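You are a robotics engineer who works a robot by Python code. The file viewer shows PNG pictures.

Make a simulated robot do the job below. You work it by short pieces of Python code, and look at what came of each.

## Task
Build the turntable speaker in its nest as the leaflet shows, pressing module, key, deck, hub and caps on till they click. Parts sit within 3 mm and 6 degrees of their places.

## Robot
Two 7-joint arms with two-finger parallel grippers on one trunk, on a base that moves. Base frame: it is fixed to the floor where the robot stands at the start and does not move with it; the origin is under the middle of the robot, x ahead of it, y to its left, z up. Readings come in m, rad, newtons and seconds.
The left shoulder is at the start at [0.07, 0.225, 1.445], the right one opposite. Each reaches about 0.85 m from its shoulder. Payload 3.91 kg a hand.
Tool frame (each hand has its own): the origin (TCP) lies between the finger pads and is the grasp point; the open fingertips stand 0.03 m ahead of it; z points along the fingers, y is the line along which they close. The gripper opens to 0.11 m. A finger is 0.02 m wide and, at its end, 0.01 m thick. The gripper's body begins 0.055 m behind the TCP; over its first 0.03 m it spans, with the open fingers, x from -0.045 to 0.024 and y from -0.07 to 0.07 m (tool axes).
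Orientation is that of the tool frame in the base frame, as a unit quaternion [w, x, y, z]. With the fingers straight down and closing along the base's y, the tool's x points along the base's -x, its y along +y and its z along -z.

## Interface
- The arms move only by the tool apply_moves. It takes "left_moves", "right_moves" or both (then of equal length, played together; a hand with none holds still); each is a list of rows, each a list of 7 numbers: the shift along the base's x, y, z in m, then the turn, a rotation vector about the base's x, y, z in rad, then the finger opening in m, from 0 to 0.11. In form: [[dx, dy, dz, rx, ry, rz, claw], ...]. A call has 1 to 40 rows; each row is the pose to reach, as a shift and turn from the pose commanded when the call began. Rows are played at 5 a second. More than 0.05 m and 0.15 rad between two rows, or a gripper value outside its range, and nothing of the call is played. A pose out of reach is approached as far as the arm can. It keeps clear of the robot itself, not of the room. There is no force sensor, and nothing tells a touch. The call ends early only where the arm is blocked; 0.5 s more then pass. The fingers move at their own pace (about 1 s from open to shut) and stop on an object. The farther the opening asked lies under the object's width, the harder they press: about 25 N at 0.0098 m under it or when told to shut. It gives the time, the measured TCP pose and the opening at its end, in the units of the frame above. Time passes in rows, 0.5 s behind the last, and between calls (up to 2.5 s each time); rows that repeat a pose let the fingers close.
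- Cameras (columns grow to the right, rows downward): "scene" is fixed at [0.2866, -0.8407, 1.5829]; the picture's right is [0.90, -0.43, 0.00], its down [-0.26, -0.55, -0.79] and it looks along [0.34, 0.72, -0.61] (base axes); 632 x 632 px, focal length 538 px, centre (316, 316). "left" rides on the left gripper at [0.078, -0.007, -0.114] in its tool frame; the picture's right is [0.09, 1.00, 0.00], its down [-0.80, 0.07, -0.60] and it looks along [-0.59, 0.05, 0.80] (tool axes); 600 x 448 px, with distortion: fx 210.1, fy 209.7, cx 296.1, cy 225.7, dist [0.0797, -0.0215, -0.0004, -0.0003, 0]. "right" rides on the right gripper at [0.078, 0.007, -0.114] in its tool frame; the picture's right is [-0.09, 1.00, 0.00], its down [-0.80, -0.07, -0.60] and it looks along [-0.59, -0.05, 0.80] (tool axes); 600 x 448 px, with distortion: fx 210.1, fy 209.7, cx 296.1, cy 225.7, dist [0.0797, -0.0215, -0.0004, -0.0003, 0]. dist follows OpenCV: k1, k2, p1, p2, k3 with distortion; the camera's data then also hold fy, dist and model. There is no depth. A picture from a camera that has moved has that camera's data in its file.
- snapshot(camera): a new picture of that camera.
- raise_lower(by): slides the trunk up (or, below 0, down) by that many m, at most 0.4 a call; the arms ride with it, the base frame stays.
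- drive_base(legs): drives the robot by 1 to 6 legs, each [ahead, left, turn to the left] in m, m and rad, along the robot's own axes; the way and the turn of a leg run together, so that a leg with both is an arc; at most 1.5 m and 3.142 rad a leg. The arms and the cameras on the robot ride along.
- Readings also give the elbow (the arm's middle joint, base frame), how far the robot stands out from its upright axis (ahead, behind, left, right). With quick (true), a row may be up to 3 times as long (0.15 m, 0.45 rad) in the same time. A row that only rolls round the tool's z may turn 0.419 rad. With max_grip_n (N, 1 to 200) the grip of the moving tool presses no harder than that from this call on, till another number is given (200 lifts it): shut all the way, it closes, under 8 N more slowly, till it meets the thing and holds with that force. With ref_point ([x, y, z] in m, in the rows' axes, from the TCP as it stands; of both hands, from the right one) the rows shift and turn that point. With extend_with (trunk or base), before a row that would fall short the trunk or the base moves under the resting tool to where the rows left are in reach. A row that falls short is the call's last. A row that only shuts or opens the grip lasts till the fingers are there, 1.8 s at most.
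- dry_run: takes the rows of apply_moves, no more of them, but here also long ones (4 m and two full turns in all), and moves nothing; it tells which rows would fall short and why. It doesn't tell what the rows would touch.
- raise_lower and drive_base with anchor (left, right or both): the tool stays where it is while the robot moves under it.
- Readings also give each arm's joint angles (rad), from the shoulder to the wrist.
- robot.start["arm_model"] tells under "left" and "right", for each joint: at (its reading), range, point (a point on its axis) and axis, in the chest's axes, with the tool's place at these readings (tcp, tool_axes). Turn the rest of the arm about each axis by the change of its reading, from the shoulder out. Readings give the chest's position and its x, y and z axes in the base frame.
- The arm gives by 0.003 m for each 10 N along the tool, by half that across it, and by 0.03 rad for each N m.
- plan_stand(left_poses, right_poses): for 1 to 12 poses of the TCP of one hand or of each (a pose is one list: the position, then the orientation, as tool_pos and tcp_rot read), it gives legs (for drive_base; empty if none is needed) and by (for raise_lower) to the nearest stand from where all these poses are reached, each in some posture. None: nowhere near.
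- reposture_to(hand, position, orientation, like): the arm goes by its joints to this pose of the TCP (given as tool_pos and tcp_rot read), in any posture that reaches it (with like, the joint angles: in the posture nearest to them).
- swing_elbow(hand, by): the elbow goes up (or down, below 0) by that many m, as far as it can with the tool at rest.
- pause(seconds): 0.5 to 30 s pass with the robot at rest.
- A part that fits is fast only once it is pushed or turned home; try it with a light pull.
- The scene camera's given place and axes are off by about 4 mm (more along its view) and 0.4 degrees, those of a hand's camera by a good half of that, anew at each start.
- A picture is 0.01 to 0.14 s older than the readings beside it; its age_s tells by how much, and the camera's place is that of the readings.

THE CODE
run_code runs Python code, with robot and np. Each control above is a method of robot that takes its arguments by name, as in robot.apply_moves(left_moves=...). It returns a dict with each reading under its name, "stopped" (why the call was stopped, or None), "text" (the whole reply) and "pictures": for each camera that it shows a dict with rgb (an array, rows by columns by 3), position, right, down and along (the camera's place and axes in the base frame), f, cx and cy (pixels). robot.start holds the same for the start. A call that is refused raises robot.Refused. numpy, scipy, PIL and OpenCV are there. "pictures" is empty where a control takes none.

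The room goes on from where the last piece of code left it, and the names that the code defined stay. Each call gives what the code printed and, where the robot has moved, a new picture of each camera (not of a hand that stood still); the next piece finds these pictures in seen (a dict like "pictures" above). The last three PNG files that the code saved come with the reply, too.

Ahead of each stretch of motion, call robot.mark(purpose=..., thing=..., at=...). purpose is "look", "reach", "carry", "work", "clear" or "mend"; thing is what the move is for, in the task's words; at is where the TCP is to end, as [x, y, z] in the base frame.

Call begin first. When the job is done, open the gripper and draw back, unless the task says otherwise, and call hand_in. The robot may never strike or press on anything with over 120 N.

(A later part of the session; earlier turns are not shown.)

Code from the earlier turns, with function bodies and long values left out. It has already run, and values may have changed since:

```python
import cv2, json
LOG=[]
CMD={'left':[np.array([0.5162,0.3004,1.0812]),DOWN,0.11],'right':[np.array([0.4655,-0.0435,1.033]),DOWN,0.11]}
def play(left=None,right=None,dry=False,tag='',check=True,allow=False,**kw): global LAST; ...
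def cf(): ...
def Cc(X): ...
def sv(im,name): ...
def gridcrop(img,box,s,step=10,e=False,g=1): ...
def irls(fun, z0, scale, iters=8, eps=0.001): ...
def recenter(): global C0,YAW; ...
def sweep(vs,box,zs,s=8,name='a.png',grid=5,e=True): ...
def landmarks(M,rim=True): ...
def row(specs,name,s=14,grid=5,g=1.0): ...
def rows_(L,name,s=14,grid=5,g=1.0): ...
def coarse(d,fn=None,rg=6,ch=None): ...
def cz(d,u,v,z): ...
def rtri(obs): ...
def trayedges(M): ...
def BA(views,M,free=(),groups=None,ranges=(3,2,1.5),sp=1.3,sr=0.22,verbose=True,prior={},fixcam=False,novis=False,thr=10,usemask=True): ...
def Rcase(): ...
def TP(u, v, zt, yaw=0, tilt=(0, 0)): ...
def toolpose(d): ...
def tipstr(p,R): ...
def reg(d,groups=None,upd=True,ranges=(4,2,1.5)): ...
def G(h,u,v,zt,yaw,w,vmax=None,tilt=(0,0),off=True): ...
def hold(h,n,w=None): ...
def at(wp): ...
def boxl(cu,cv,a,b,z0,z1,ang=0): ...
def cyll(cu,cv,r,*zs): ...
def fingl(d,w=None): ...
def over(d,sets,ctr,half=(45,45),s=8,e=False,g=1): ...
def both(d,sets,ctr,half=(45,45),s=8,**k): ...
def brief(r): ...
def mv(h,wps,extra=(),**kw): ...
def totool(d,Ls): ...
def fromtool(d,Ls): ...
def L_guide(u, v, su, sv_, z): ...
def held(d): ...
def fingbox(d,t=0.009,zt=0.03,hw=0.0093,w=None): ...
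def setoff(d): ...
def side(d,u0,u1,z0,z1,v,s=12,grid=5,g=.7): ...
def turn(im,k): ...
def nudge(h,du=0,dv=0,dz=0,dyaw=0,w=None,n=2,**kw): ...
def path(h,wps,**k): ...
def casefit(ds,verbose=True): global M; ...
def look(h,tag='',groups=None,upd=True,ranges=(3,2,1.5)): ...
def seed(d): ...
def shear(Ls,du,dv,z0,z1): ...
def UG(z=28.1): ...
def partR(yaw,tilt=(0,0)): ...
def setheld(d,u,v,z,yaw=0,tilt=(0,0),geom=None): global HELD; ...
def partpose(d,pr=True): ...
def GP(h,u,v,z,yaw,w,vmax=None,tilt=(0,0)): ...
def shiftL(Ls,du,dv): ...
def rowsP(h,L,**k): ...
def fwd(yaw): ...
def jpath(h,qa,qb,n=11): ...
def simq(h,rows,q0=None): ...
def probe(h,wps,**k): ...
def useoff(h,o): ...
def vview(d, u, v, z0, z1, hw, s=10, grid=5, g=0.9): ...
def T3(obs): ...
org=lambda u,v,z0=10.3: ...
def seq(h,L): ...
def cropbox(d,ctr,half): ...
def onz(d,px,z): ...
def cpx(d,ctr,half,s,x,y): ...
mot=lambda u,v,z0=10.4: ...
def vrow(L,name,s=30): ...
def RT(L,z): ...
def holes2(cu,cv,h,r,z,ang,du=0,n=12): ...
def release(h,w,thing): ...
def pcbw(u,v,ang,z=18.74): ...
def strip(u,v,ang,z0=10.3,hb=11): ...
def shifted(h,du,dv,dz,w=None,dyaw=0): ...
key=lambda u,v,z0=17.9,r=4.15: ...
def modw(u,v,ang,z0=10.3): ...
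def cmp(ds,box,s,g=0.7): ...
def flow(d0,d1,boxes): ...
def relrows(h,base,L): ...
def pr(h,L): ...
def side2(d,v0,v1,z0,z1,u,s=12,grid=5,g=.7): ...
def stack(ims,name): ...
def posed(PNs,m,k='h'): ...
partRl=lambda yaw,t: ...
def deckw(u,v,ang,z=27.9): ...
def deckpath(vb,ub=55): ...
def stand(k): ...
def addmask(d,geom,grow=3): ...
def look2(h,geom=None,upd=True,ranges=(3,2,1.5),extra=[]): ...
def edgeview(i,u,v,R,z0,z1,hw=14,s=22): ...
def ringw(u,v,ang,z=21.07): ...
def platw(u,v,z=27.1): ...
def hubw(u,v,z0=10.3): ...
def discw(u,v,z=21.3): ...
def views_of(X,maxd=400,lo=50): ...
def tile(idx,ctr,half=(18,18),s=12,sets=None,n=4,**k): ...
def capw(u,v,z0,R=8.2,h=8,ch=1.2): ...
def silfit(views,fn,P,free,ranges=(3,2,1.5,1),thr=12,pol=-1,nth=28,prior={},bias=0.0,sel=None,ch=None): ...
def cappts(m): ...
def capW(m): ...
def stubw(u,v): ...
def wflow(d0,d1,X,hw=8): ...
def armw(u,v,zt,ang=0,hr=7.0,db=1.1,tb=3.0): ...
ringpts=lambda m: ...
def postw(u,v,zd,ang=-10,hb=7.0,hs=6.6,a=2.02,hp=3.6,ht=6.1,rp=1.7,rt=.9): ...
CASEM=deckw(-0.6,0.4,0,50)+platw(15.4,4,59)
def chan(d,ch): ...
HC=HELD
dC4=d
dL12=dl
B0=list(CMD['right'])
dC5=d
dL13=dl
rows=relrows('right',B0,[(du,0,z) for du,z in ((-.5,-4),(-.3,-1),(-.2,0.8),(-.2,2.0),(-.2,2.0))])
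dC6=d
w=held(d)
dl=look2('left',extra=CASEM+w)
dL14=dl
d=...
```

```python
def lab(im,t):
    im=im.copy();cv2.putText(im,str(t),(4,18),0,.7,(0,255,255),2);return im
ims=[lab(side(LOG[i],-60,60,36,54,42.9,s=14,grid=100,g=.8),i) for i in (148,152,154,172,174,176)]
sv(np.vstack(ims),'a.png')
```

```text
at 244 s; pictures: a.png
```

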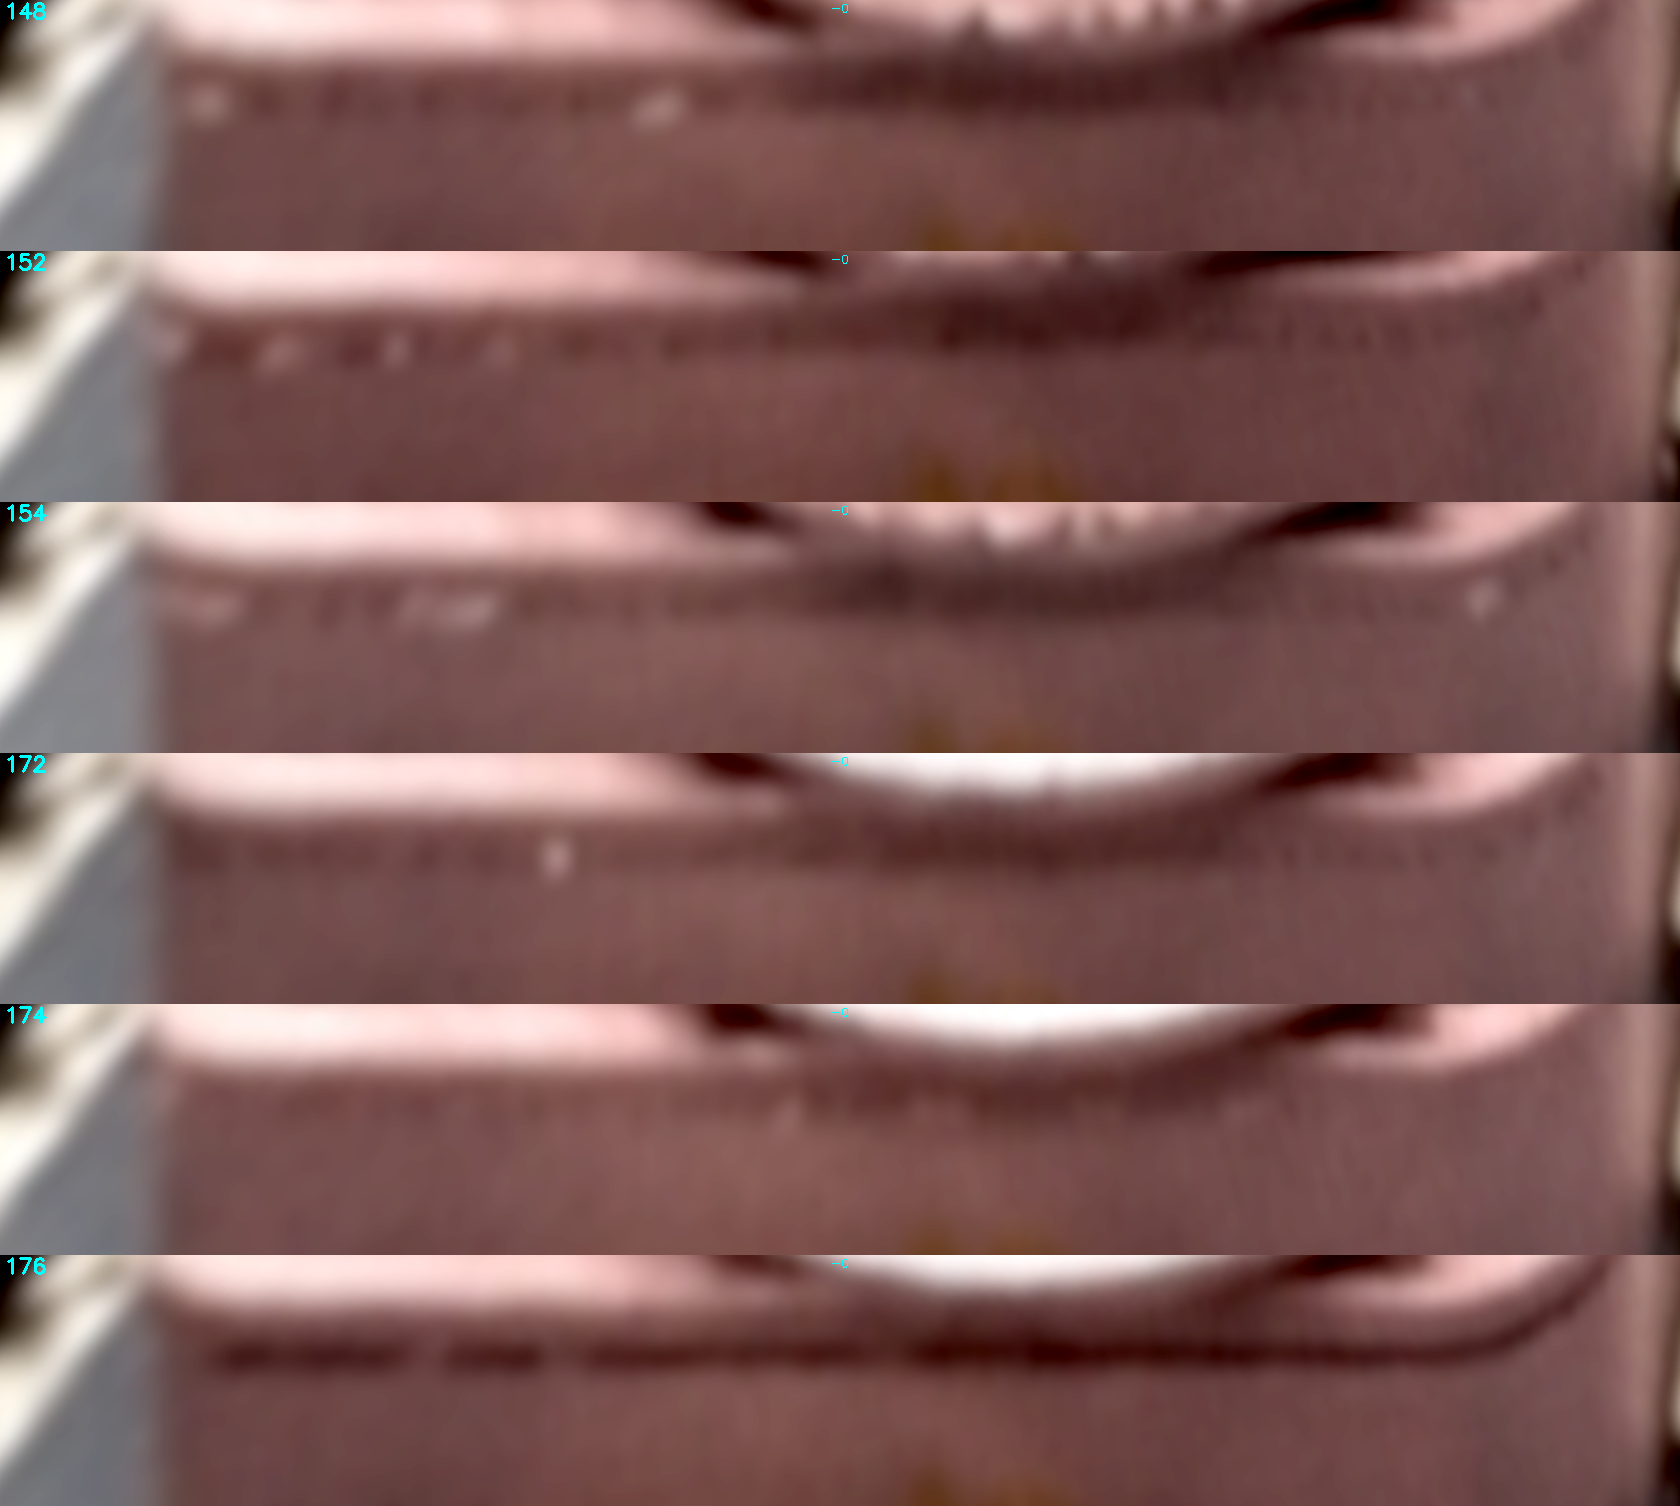

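```python
rows=relrows('right',B0,[(-.3,-.2,z) for z in (1.0,0.5)])
robot.mark(purpose='clear',thing='gold cap',at=at(rows[-1]))
play(right=rows)
release('right',18,'gold cap')
d=look2('right',extra=CASEM,upd=False);dC7=d
dl=look2('left',extra=CASEM+w);dL15=dl
ims=[lab(side(LOG[i],-60,60,36,54,42.9,s=14,grid=100,g=.8),i) for i in (172,174,176,dl['i'])]
sv(np.vstack(ims),'a.png')
sv(np.vstack([gridcrop(x['rgb'],(200,145,350,215),11,0,False,1) for x in (dC6,dC7)]),'b.png')
for a,b in((dC4,dC7),(dL12,dL15)):
    for X in [(-50,-38,49),(50,-38,49),(50,38,49),(-50,38,49),(-39.3,26.3,51),(-20,20,62),(15.6,3.9,66)]:
        wflow(a,b,X,6)
    print()
```

```text
2 rows t=245.2 stopped=None
 left err mm [ 0.7 -3.1 -0.9] deg [ 0.1  0.1 -0.1] w 30.6 q [ 1.6   0.62 -2.16  1.74 -1.   -0.07 -0.31]
 right err mm [ 2.  -1.7  0.2] deg [-0.2  0.4 -0.2] w 9.3 q [ 0.08  0.04 -0.54  1.73  0.32 -1.78 -1.28]
1 rows t=245.9 stopped=None
 left err mm [ 0.6 -3.5 -0.9] deg [ 0.1  0.1 -0.1] w 30.6 q [ 1.6   0.62 -2.16  1.74 -1.   -0.07 -0.31]
 right err mm [ 0.5 -0.6 -0.4] deg [-0.3  0.5 -0.2] w 18.3 q [ 0.07  0.04 -0.54  1.73  0.32 -1.78 -1.28]
177 right [ 1.63 -0.05 -1.69 -0.11 -0.01 -0.01] n 195 inl 193 med 0.13
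  true tip [-29.66 -30.15  66.57] yaw 80.18 tilt(u,v) -0.33 0.02 sd [0.28 0.44 0.27]
  cmd  tip [-29.43 -29.41  68.95] yaw 80.38 tilt(u,v) -0.01 -0.56 w 18.3
178 left [-1.11 -2.01 -1.47  0.21  0.02 -0.06] n 183 inl 173 med 0.12
  true tip [ 10.59 204.03  81.47] yaw -176.31 tilt(u,v) 0.23 -0.38 sd [0.41 0.26 0.21]
  cmd  tip [ 11.3  207.9   83.75] yaw -175.99 tilt(u,v) -0.14 -0.41 w 30.6
(-50, -38, 49) px [320. 171.] shift [0.5  0.75] corr 0.81  per mm up [0.1  0.49] per mm u [-1.22  0.31]
(50, -38, 49) px [207. 199.] shift [-0.5  0.5] corr 0.98  per mm up [-0.4   0.57] per mm u [-1.06  0.25]
(50, 38, 49) px [243. 259.] shift [-4. -2.] corr 0.85  per mm up [-0.2   0.67] per mm u [-0.86  0.17]
(-50, 38, 49) px [334. 241.] shift [-4. -4.] corr 0.36  per mm up [0.14 0.65] per mm u [-0.98  0.19]
(-39.3, 26.3, 51) px [322. 235.] shift [ 4. -1.] corr 0.91  per mm up [0.09 0.64] per mm u [-1.   0.2]
(-20, 20, 62) px [301. 242.] shift [2.25  3.625] corr 0.49  per mm up [0.01 0.7 ] per mm u [-1.03  0.21]
(15.6, 3.9, 66) px [259. 239.] shift [-4. -4.] corr 0.62  per mm up [-0.17  0.72] per mm u [-1.04  0.22]

(-50, -38, 49) px [501. 257.] shift [-1.  1.] corr 0.97  per mm up [0.72 0.64] per mm u [ 0.66 -0.63]
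(50, -38, 49) px [588. 172.] shift [1.375 0.875] corr 0.98  per mm up [1.26 0.47] per mm u [ 1.11 -1.12]
(50, 38, 49) px [503. 160.] shift [0.875 0.875] corr 0.98  per mm up [0.96 0.41] per mm u [ 0.93 -1.21]
(-50, 38, 49) px [435. 248.] shift [0.625 0.125] corr 0.98  per mm up [0.49 0.61] per mm u [ 0.49 -0.66]
(-39.3, 26.3, 51) px [452. 244.] shift [0.25  0.625] corr 0.94  per mm up [0.57 0.61] per mm u [ 0.56 -0.69]
(-20, 20, 62) px [477. 237.] shift [0.5   0.375] corr 0.99  per mm up [0.73 0.65] per mm u [ 0.69 -0.78]
(15.6, 3.9, 66) px [526. 211.] shift [1.375 0.375] corr 0.99  per mm up [1.03 0.62] per mm u [ 0.95 -0.98]
at 246 s; pictures: scene, right, a.png, b.png
```

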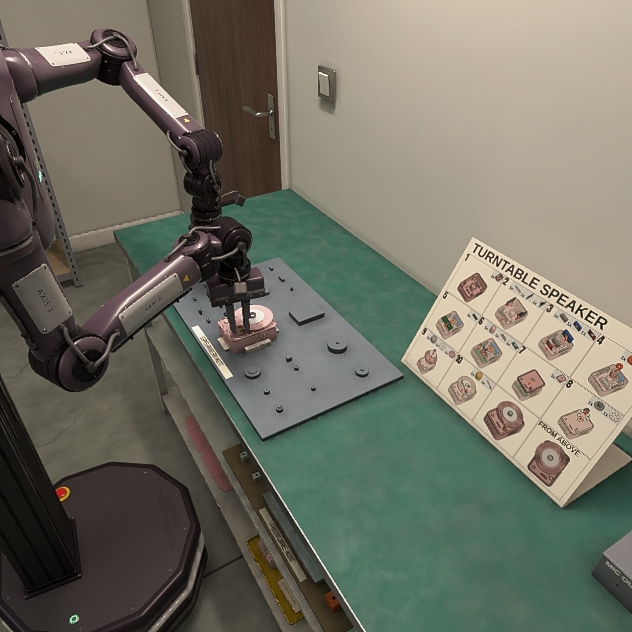

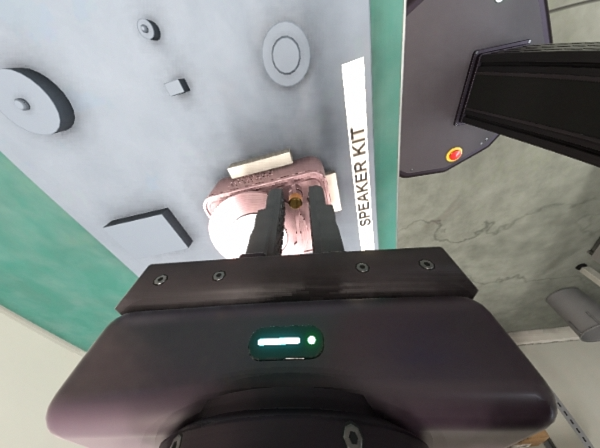

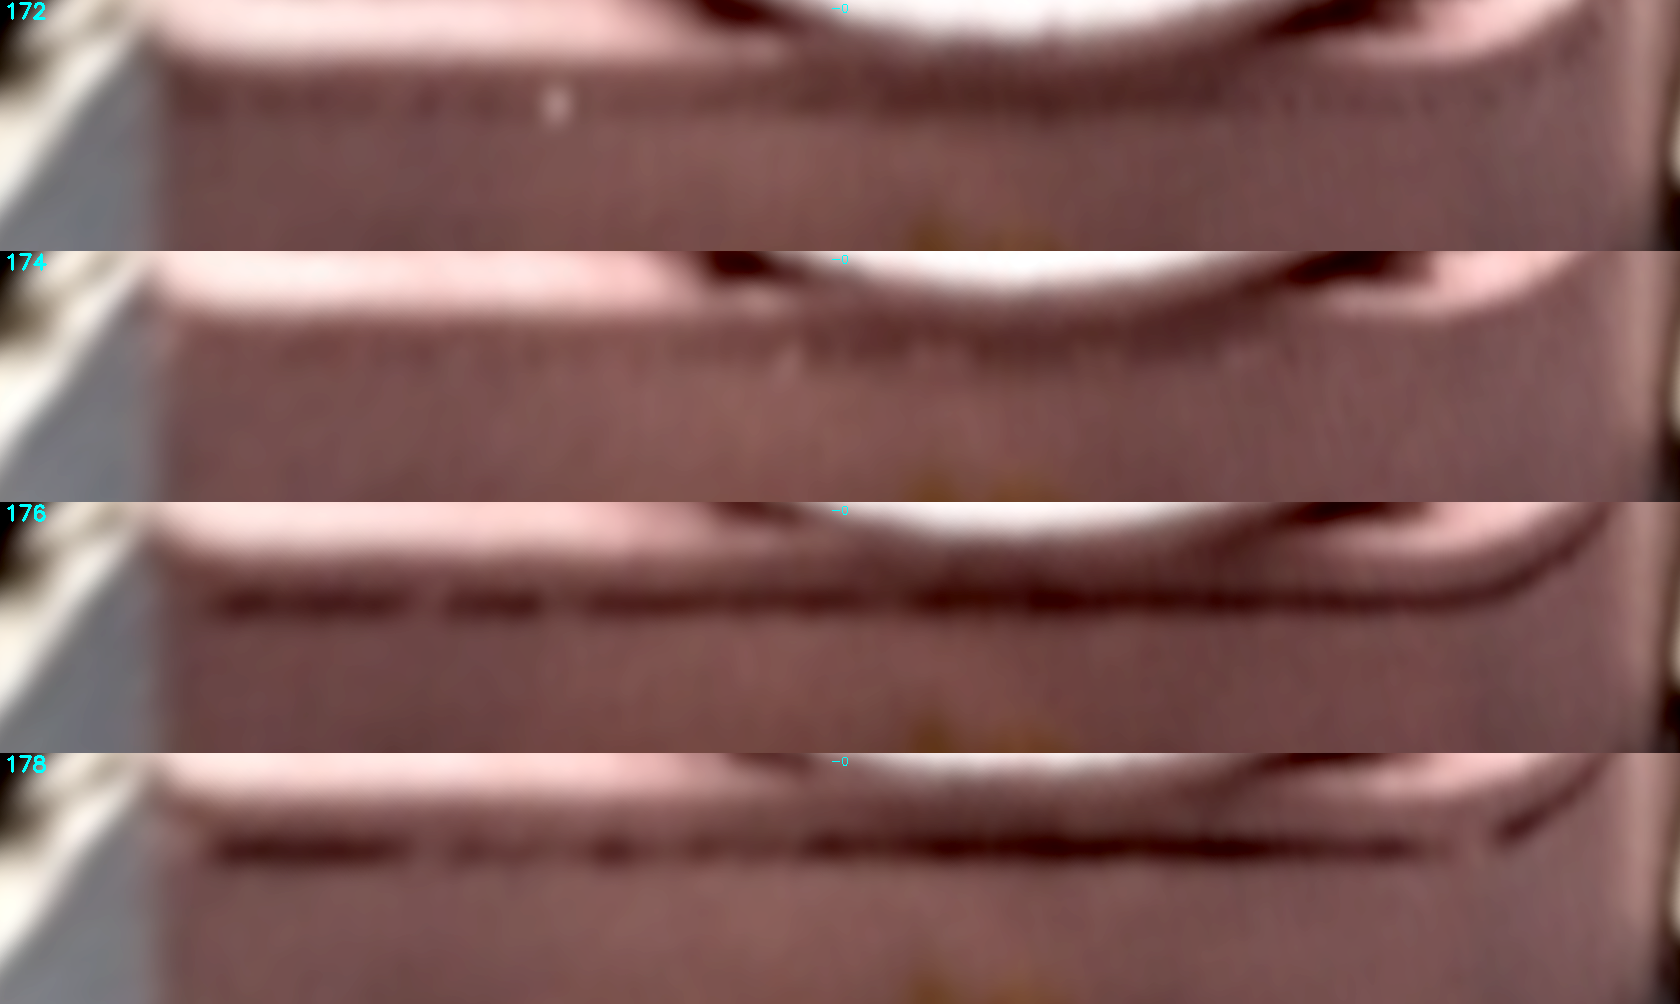

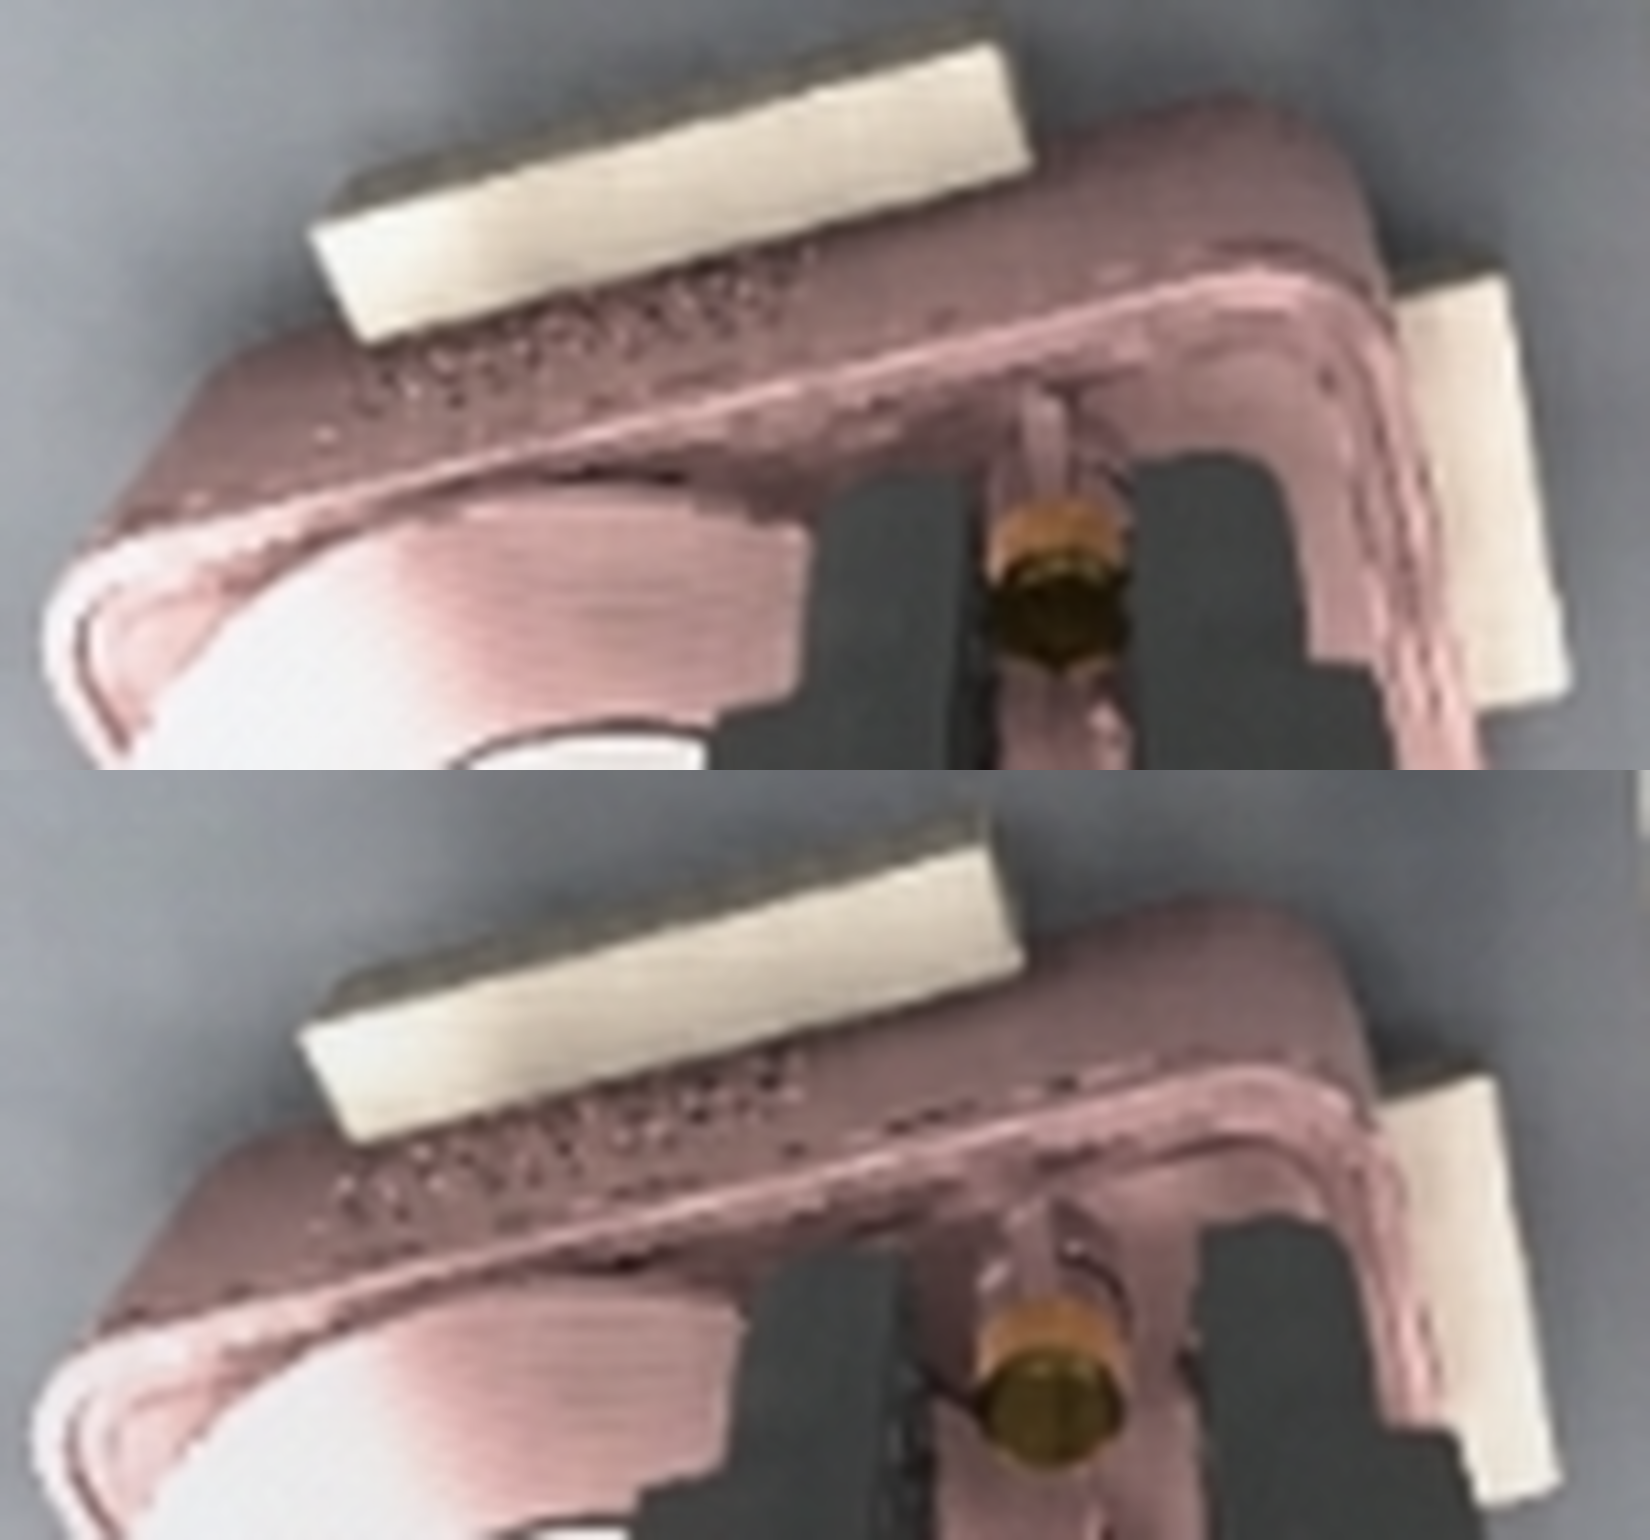

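```python
useoff('right',[0.5,0.2,-2.1])
w1=seq('right',[(-29,-29.6,78,80,18,10),(-15,-19,85,80,24),(15.9,3.9,83,80,26),(15.9,3.9,71.5,80,26,12)])
Rr=path('right',w1,blend=0.4)
for r in Rr: print(tipstr(r[0],r[1]),round(r[2]*1000,1))
robot.mark(purpose='mend',thing='deck',at=at(Rr[-1]))
play(right=Rr)
d=look2('right',extra=CASEM);dM=d
dl=look2('left',extra=CASEM);dL16=dl
CW=capw(15.9,3.9,60.5,8,7.9)
sv(both(d,[CW,fingl(d)],(16,4,65),(26,26),14,e=True,g=.8),'a.png')
sv(both(d,[platw(15.9,3.9,60.1),armw(-28.7,-30.2,65.8,-10),capw(-28.6,-30.1,65.9,5.1,8,1.1)],(0,-10,60),(70,55),6),'b.png')
sv(both(dl,[CW,armw(-28.7,-30.2,65.8,-10),capw(-28.6,-30.1,65.9,5.1,8,1.1)],(-10,-10,64),(50,45),9),'c.png')
```

```text
tip [-29.33 -29.46  72.97] yaw 80.32 tilt(u,v) 0.10 -0.53 18.0
tip [-22.4  -24.42  81.84] yaw 80.22 tilt(u,v) 0.27 -0.50 19.7
tip [ 3.03 -5.47 85.03] yaw 80.21 tilt(u,v) 0.30 -0.49 25.3
tip [15.   3.4 78.2] yaw 80.21 tilt(u,v) 0.30 -0.49 26.0
tip [15.4  3.7 73.6] yaw 80.21 tilt(u,v) 0.30 -0.49 26.0
5 rows t=247.4 stopped=None
 left err mm [ 0.6 -3.5 -1.2] deg [ 0.1  0.1 -0.1] w 30.6 q [ 1.6   0.62 -2.16  1.74 -1.   -0.08 -0.31]
 right err mm [ 0.1 -1.6  1.1] deg [-0.4  0.4 -0.7] w 25.1 q [ 0.22 -0.06 -0.55  1.54  0.3  -1.76 -1.24]
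179 right [-0.13  0.05 -2.4  -0.07 -0.06  0.04] n 181 inl 173 med 0.08
  true tip [14.39  2.79 72.33] yaw 79.71 tilt(u,v) -0.08 -0.12 sd [0.38 0.32 0.23]
  cmd  tip [15.4  3.7 73.6] yaw 80.21 tilt(u,v) 0.30 -0.49 w 25.1
180 left [-1.14 -2.11 -1.37  0.22  0.02 -0.07] n 198 inl 190 med 0.11
  true tip [ 10.5  203.95  81.25] yaw -176.29 tilt(u,v) 0.24 -0.40 sd [0.4  0.24 0.21]
  cmd  tip [ 11.3  207.9   83.75] yaw -175.99 tilt(u,v) -0.14 -0.41 w 30.6
at 247 s; pictures: scene, right, a.png, b.png, c.png
```

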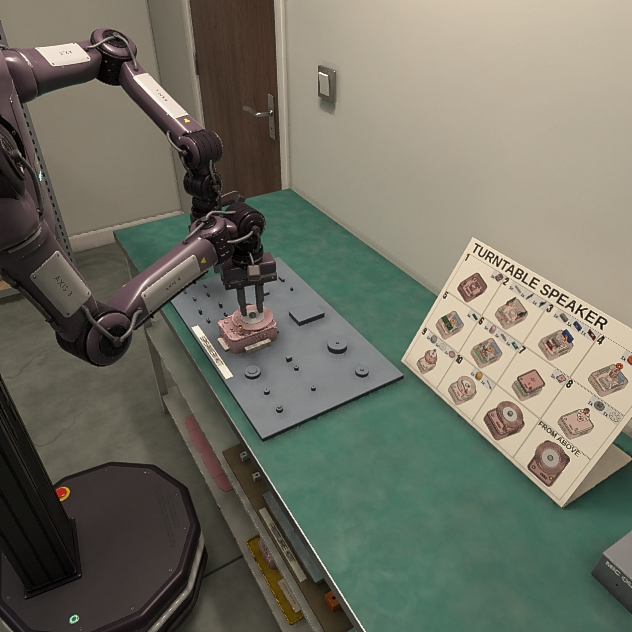

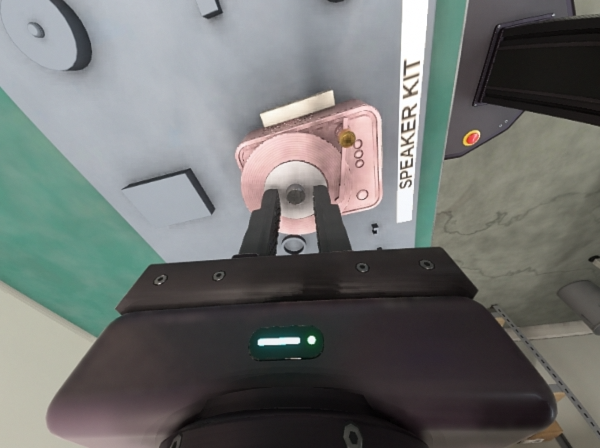

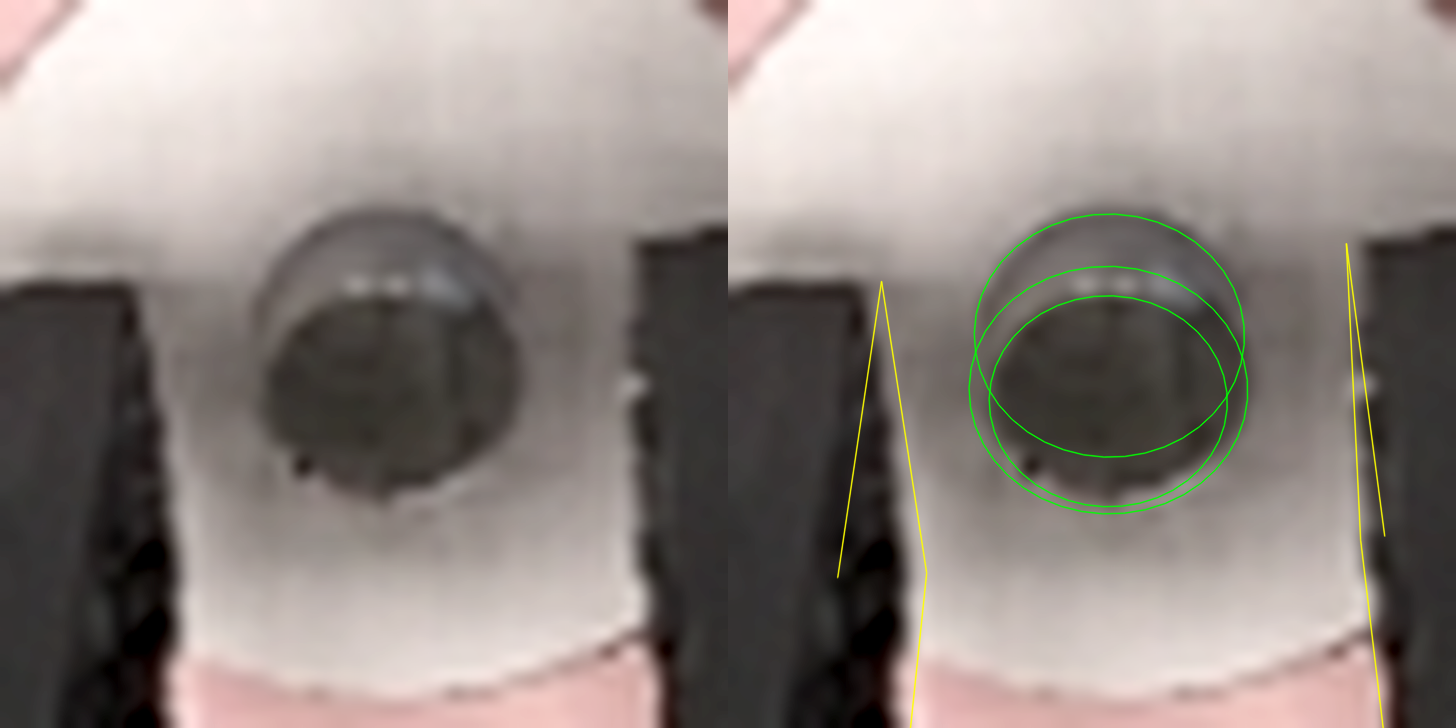

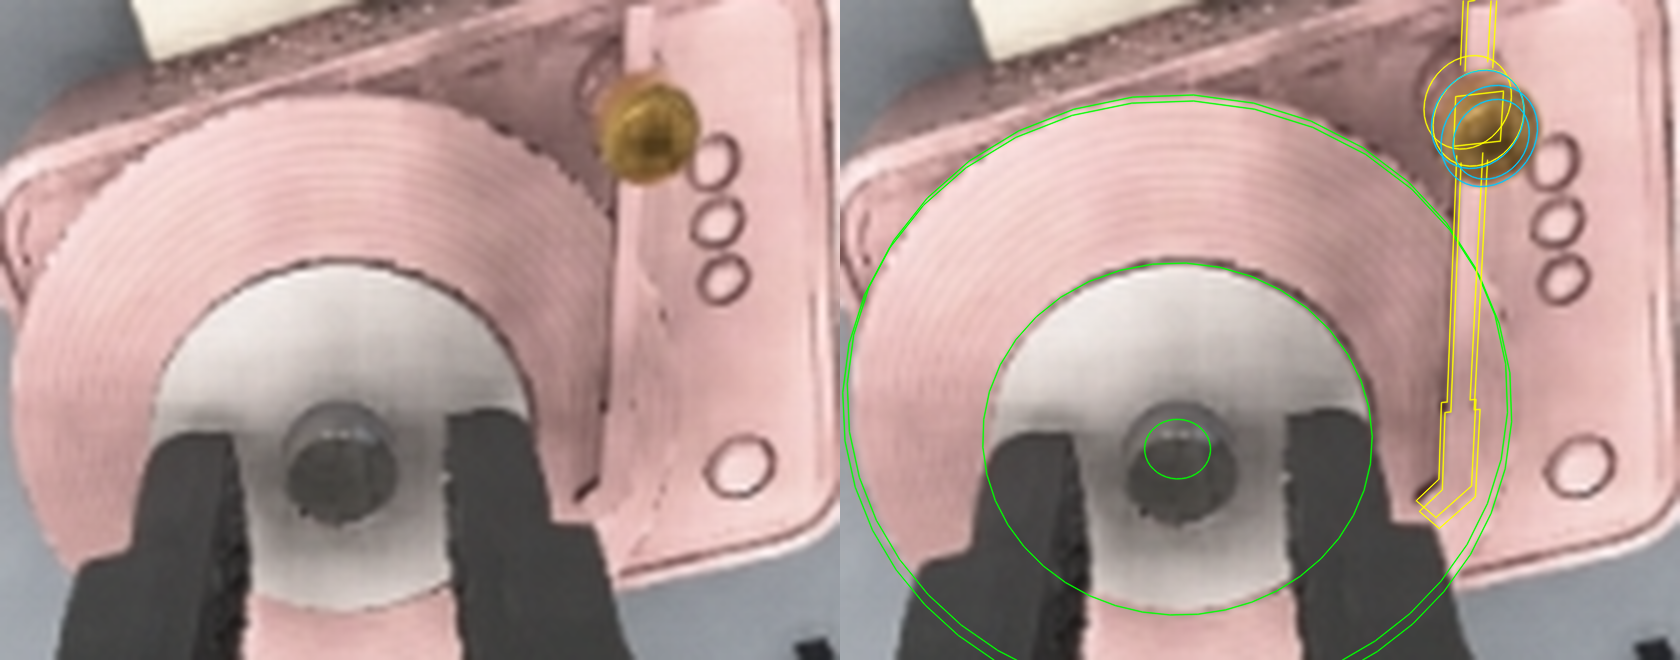

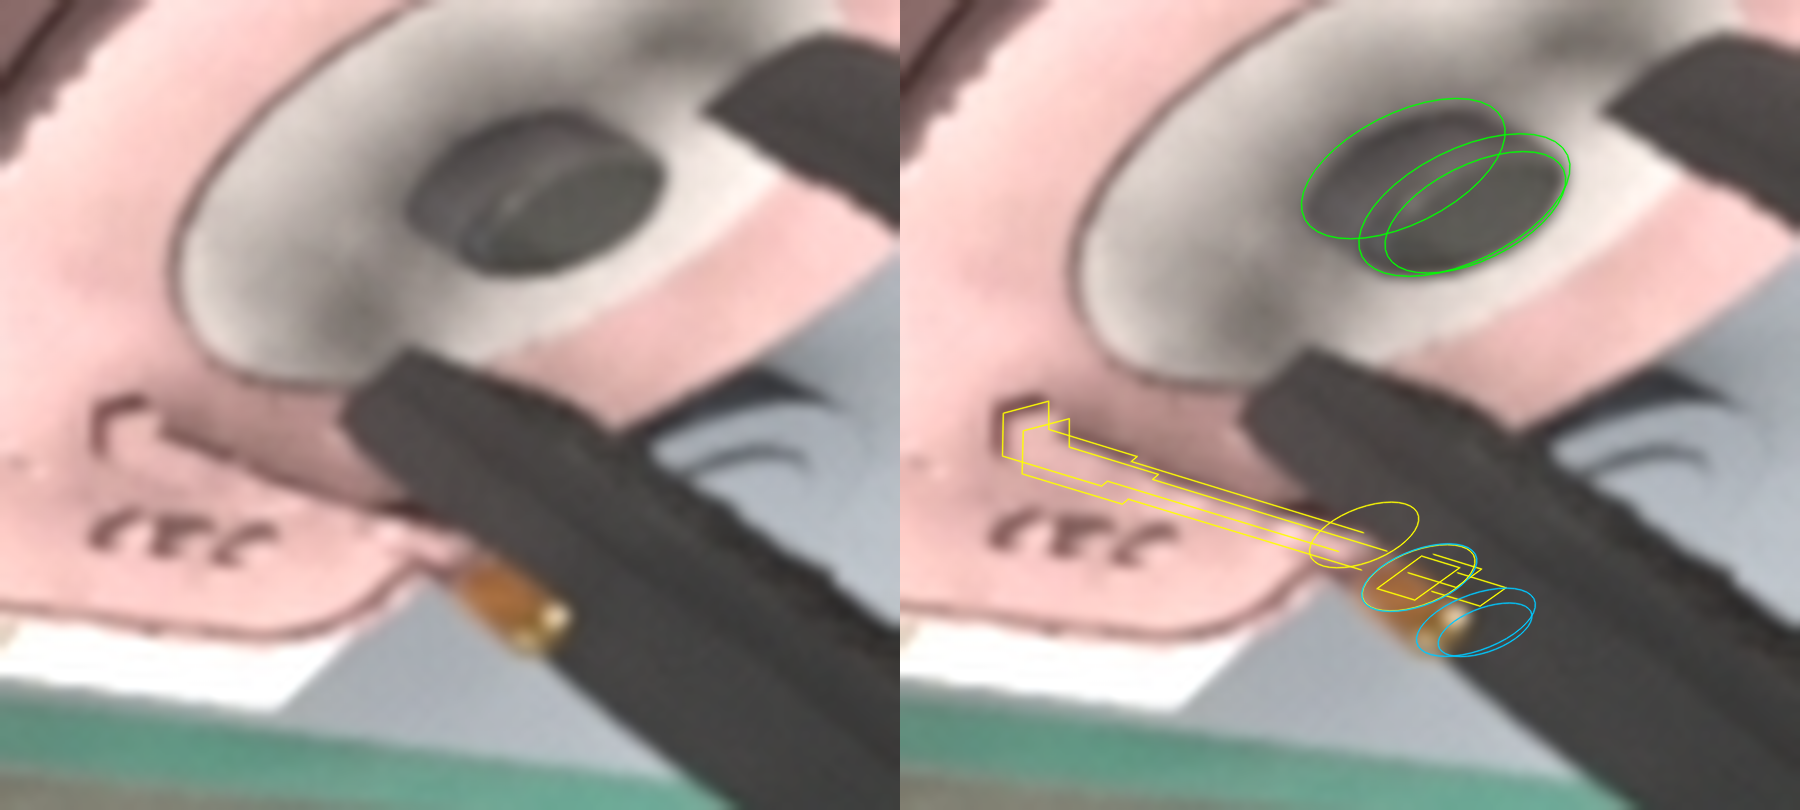

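```python
useoff('right',[-0.4,-0.4,-1.7])
rows=seq('right',[(15.55,3.6,z,80,w) for z,w in((67.5,24),(64.2,22),(62.8,21),(62.8,21))]);rows.append([rows[-1][0],rows[-1][1],0.0])
robot.mark(purpose='mend',thing='deck',at=at(rows[-1]))
play(right=rows,max_grip_n=35)
d=look2('right',extra=CASEM);dM2=d
dl=look2('left',extra=CASEM);dL17=dl
sv(both(d,[capw(15.55,3.6,60.5,8,7.9),fingl(d)],(16,4,65),(26,26),14,e=True,g=.8),'a.png')
ims=[lab(side(LOG[i],-60,60,36,54,42.9,s=14,grid=100,g=.8),i) for i in (172,178,dl['i'])]
sv(np.vstack(ims),'b.png')
```

```text
5 rows t=248.8 stopped=None
 left err mm [-0.7 -2.9 -0.3] deg [ 0.1  0.1 -0.1] w 30.6 q [ 1.6   0.62 -2.16  1.74 -1.   -0.07 -0.31]
 right err mm [ 0.7 -1.7  1. ] deg [-0.2  0.5 -0.7] w 14.6 q [ 0.21 -0.08 -0.54  1.51  0.3  -1.74 -1.25]
181 right [ 0.58  0.2  -2.7  -0.02 -0.12 -0.01] n 156 inl 150 med 0.09
  true tip [16.03  3.69 62.45] yaw 80.01 tilt(u,v) 0.10 -0.03 sd [0.38 0.31 0.24]
  cmd  tip [15.95  4.   64.5 ] yaw 80.50 tilt(u,v) 0.38 -0.37 w 14.6
182 left [-0.98 -2.22 -1.51  0.18  0.03 -0.  ] n 193 inl 180 med 0.13
  true tip [ 10.71 204.25  80.91] yaw -176.31 tilt(u,v) 0.20 -0.40 sd [0.41 0.24 0.21]
  cmd  tip [ 11.3  207.9   83.75] yaw -175.99 tilt(u,v) -0.14 -0.41 w 30.6
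at 249 s; pictures: scene, right, a.png, b.png
```

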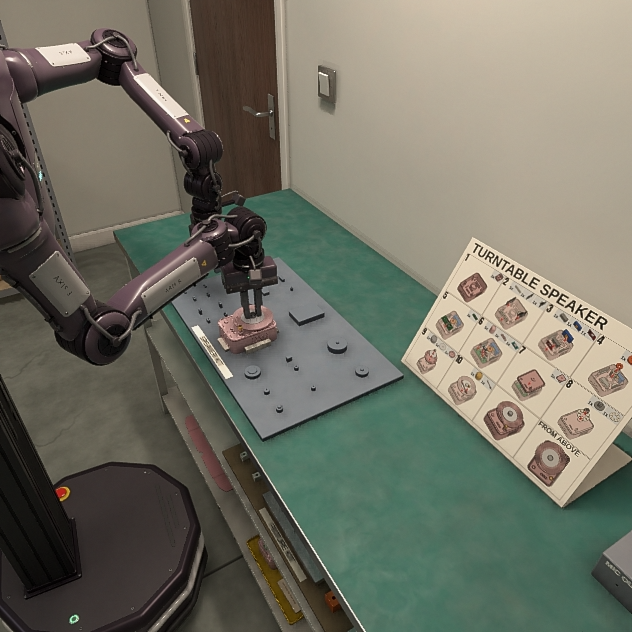

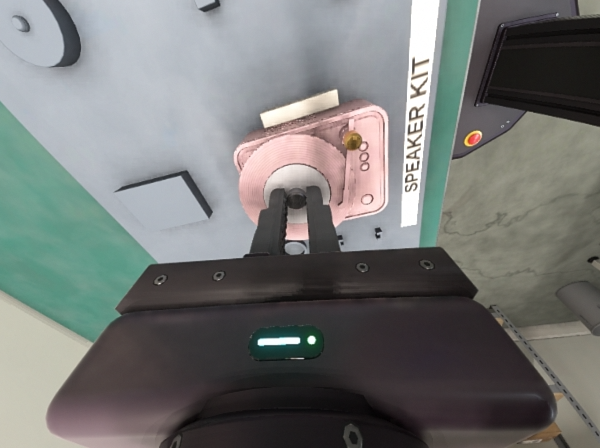

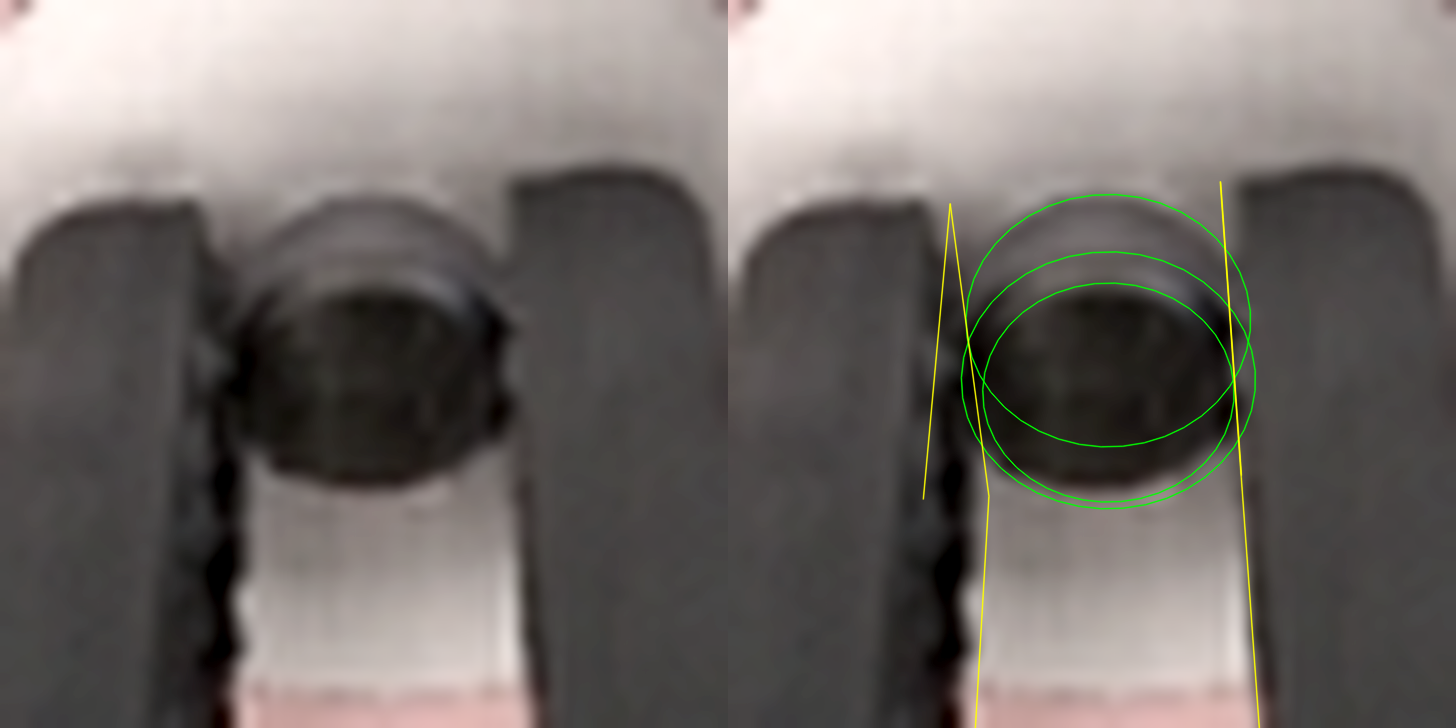

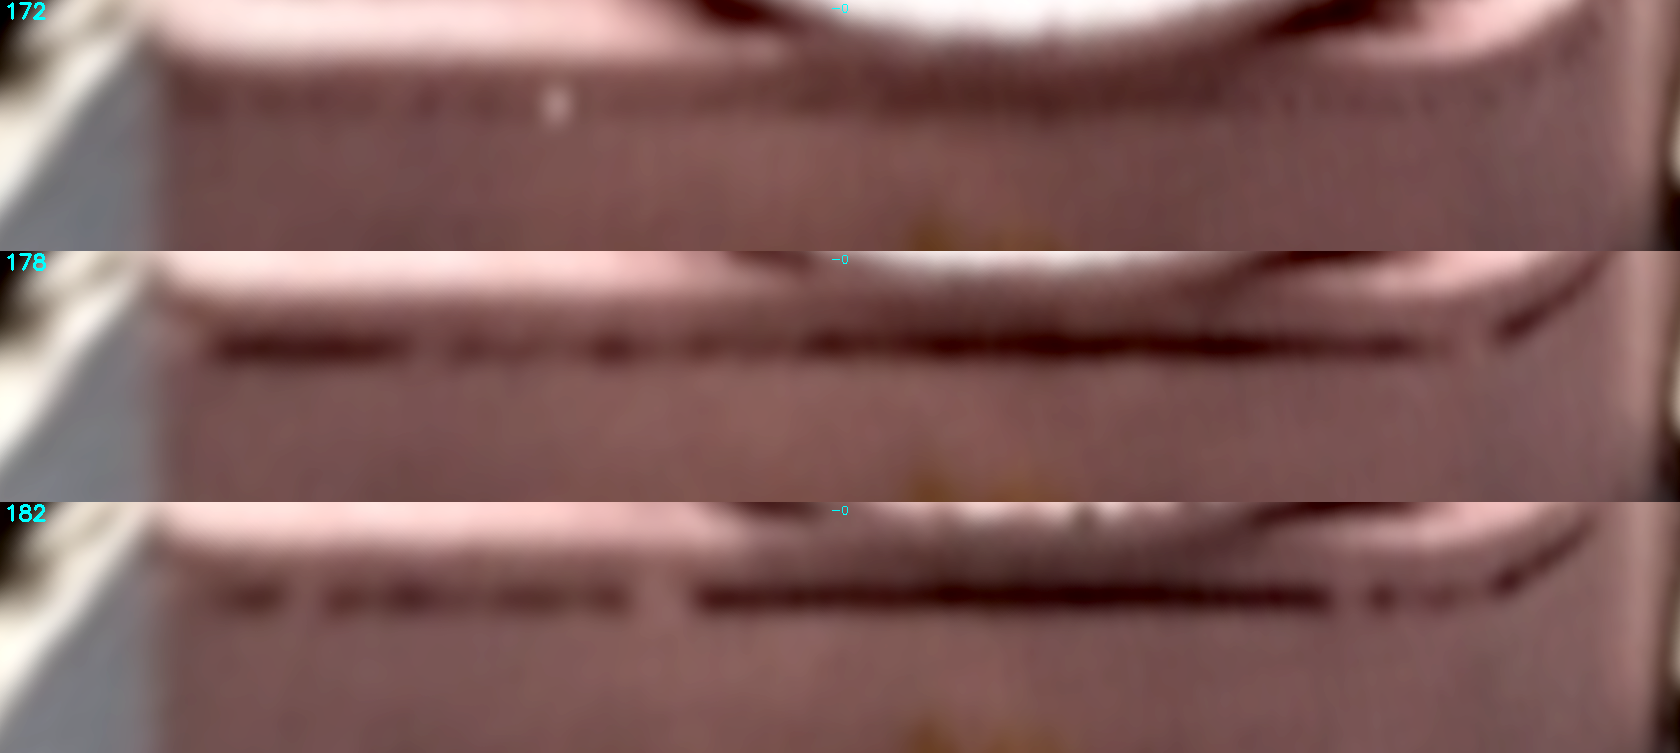

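```python
B0=list(CMD['right'])
rows=relrows('right',B0,[(du,0,z) for du,z in ((-.1,-2),(-.2,-4.4),(-.3,-6.7),(-.4,-8.7),(-.4,-8.7))])
robot.mark(purpose='mend',thing='deck',at=at(rows[-1]))
play(right=rows)
d=look2('right',extra=CASEM,upd=False);dM3=d
dl=look2('left',extra=CASEM);dL18=dl
ims=[lab(side(LOG[i],-60,60,36,54,42.9,s=14,grid=100,g=.8),i) for i in (172,174,182,dl['i'])]
sv(np.vstack(ims),'b.png')
sv(np.hstack([gridcrop(x['rgb'],(228,88,400,245),5,0,False,1) for x in (dM2,dM3)]),'a.png')
for a,b in((dL12,dL18),(dL17,dL18)):
    for X in [(50,-38,49),(50,38,49),(-50,38,49),(-39.3,26.3,51),(-20,20,62),(40,35,59)]:
        wflow(a,b,X,6)
    print()
```

```text
5 rows t=250.0 stopped=None
 left err mm [-0.3 -3.6 -1.5] deg [ 0.1  0.1 -0.1] w 30.6 q [ 1.6   0.62 -2.16  1.74 -1.   -0.07 -0.31]
 right err mm [0.8 0.4 7.2] deg [ 0.1  0.2 -0.5] w 14.6 q [ 0.22 -0.08 -0.53  1.5   0.29 -1.72 -1.25]
183 right [ 0.64 -0.17 -2.29  0.05 -0.02 -0.14] n 143 inl 143 med 0.07
  true tip [16.6   4.72 60.14] yaw 79.96 tilt(u,v) 0.29 -0.39 sd [0.37 0.32 0.24]
  cmd  tip [15.55  4.   55.8 ] yaw 80.50 tilt(u,v) 0.38 -0.37 w 14.6
184 left [-0.81 -0.52 -2.18  0.17  0.03  0.02] n 197 inl 184 med 0.10
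  true tip [ 10.18 204.14  81.23] yaw -176.31 tilt(u,v) 0.21 -0.41 sd [0.4  0.24 0.21]
  cmd  tip [ 11.3  207.9   83.75] yaw -175.99 tilt(u,v) -0.14 -0.41 w 30.6
(50, -38, 49) px [588. 172.] shift [0.625 0.625] corr 0.79  per mm up [1.27 0.47] per mm u [ 1.11 -1.12]
(50, 38, 49) px [503. 160.] shift [-0.5 -0.5] corr 0.97  per mm up [0.97 0.41] per mm u [ 0.93 -1.21]
(-50, 38, 49) px [435. 248.] shift [0.    0.125] corr 0.98  per mm up [0.49 0.61] per mm u [ 0.5  -0.66]
(-39.3, 26.3, 51) px [452. 244.] shift [ 0.5  -0.25] corr 0.97  per mm up [0.57 0.62] per mm u [ 0.56 -0.7 ]
(-20, 20, 62) px [477. 237.] shift [-0.5    0.375] corr 0.88  per mm up [0.73 0.65] per mm u [ 0.69 -0.78]
(40, 35, 59) px [507. 176.] shift [ 2.375 -4.   ] corr 0.97  per mm up [1.   0.49] per mm u [ 0.95 -1.16]

(50, -38, 49) px [588. 173.] shift [-0.875 -0.75 ] corr 0.76  per mm up [1.27 0.47] per mm u [ 1.11 -1.12]
(50, 38, 49) px [503. 160.] shift [-0.875 -1.125] corr 0.96  per mm up [0.97 0.41] per mm u [ 0.93 -1.21]
(-50, 38, 49) px [435. 249.] shift [-0.5   -0.125] corr 0.96  per mm up [0.49 0.61] per mm u [ 0.5  -0.66]
(-39.3, 26.3, 51) px [452. 244.] shift [-0.125 -0.875] corr 0.96  per mm up [0.57 0.62] per mm u [ 0.56 -0.7 ]
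(-20, 20, 62) px [478. 238.] shift [-1.125  0.   ] corr 0.92  per mm up [0.73 0.65] per mm u [ 0.69 -0.78]
(40, 35, 59) px [507. 177.] shift [-0.25 -2.75] corr 0.99  per mm up [1.   0.49] per mm u [ 0.95 -1.16]
at 251 s; pictures: scene, b.png, a.png
```

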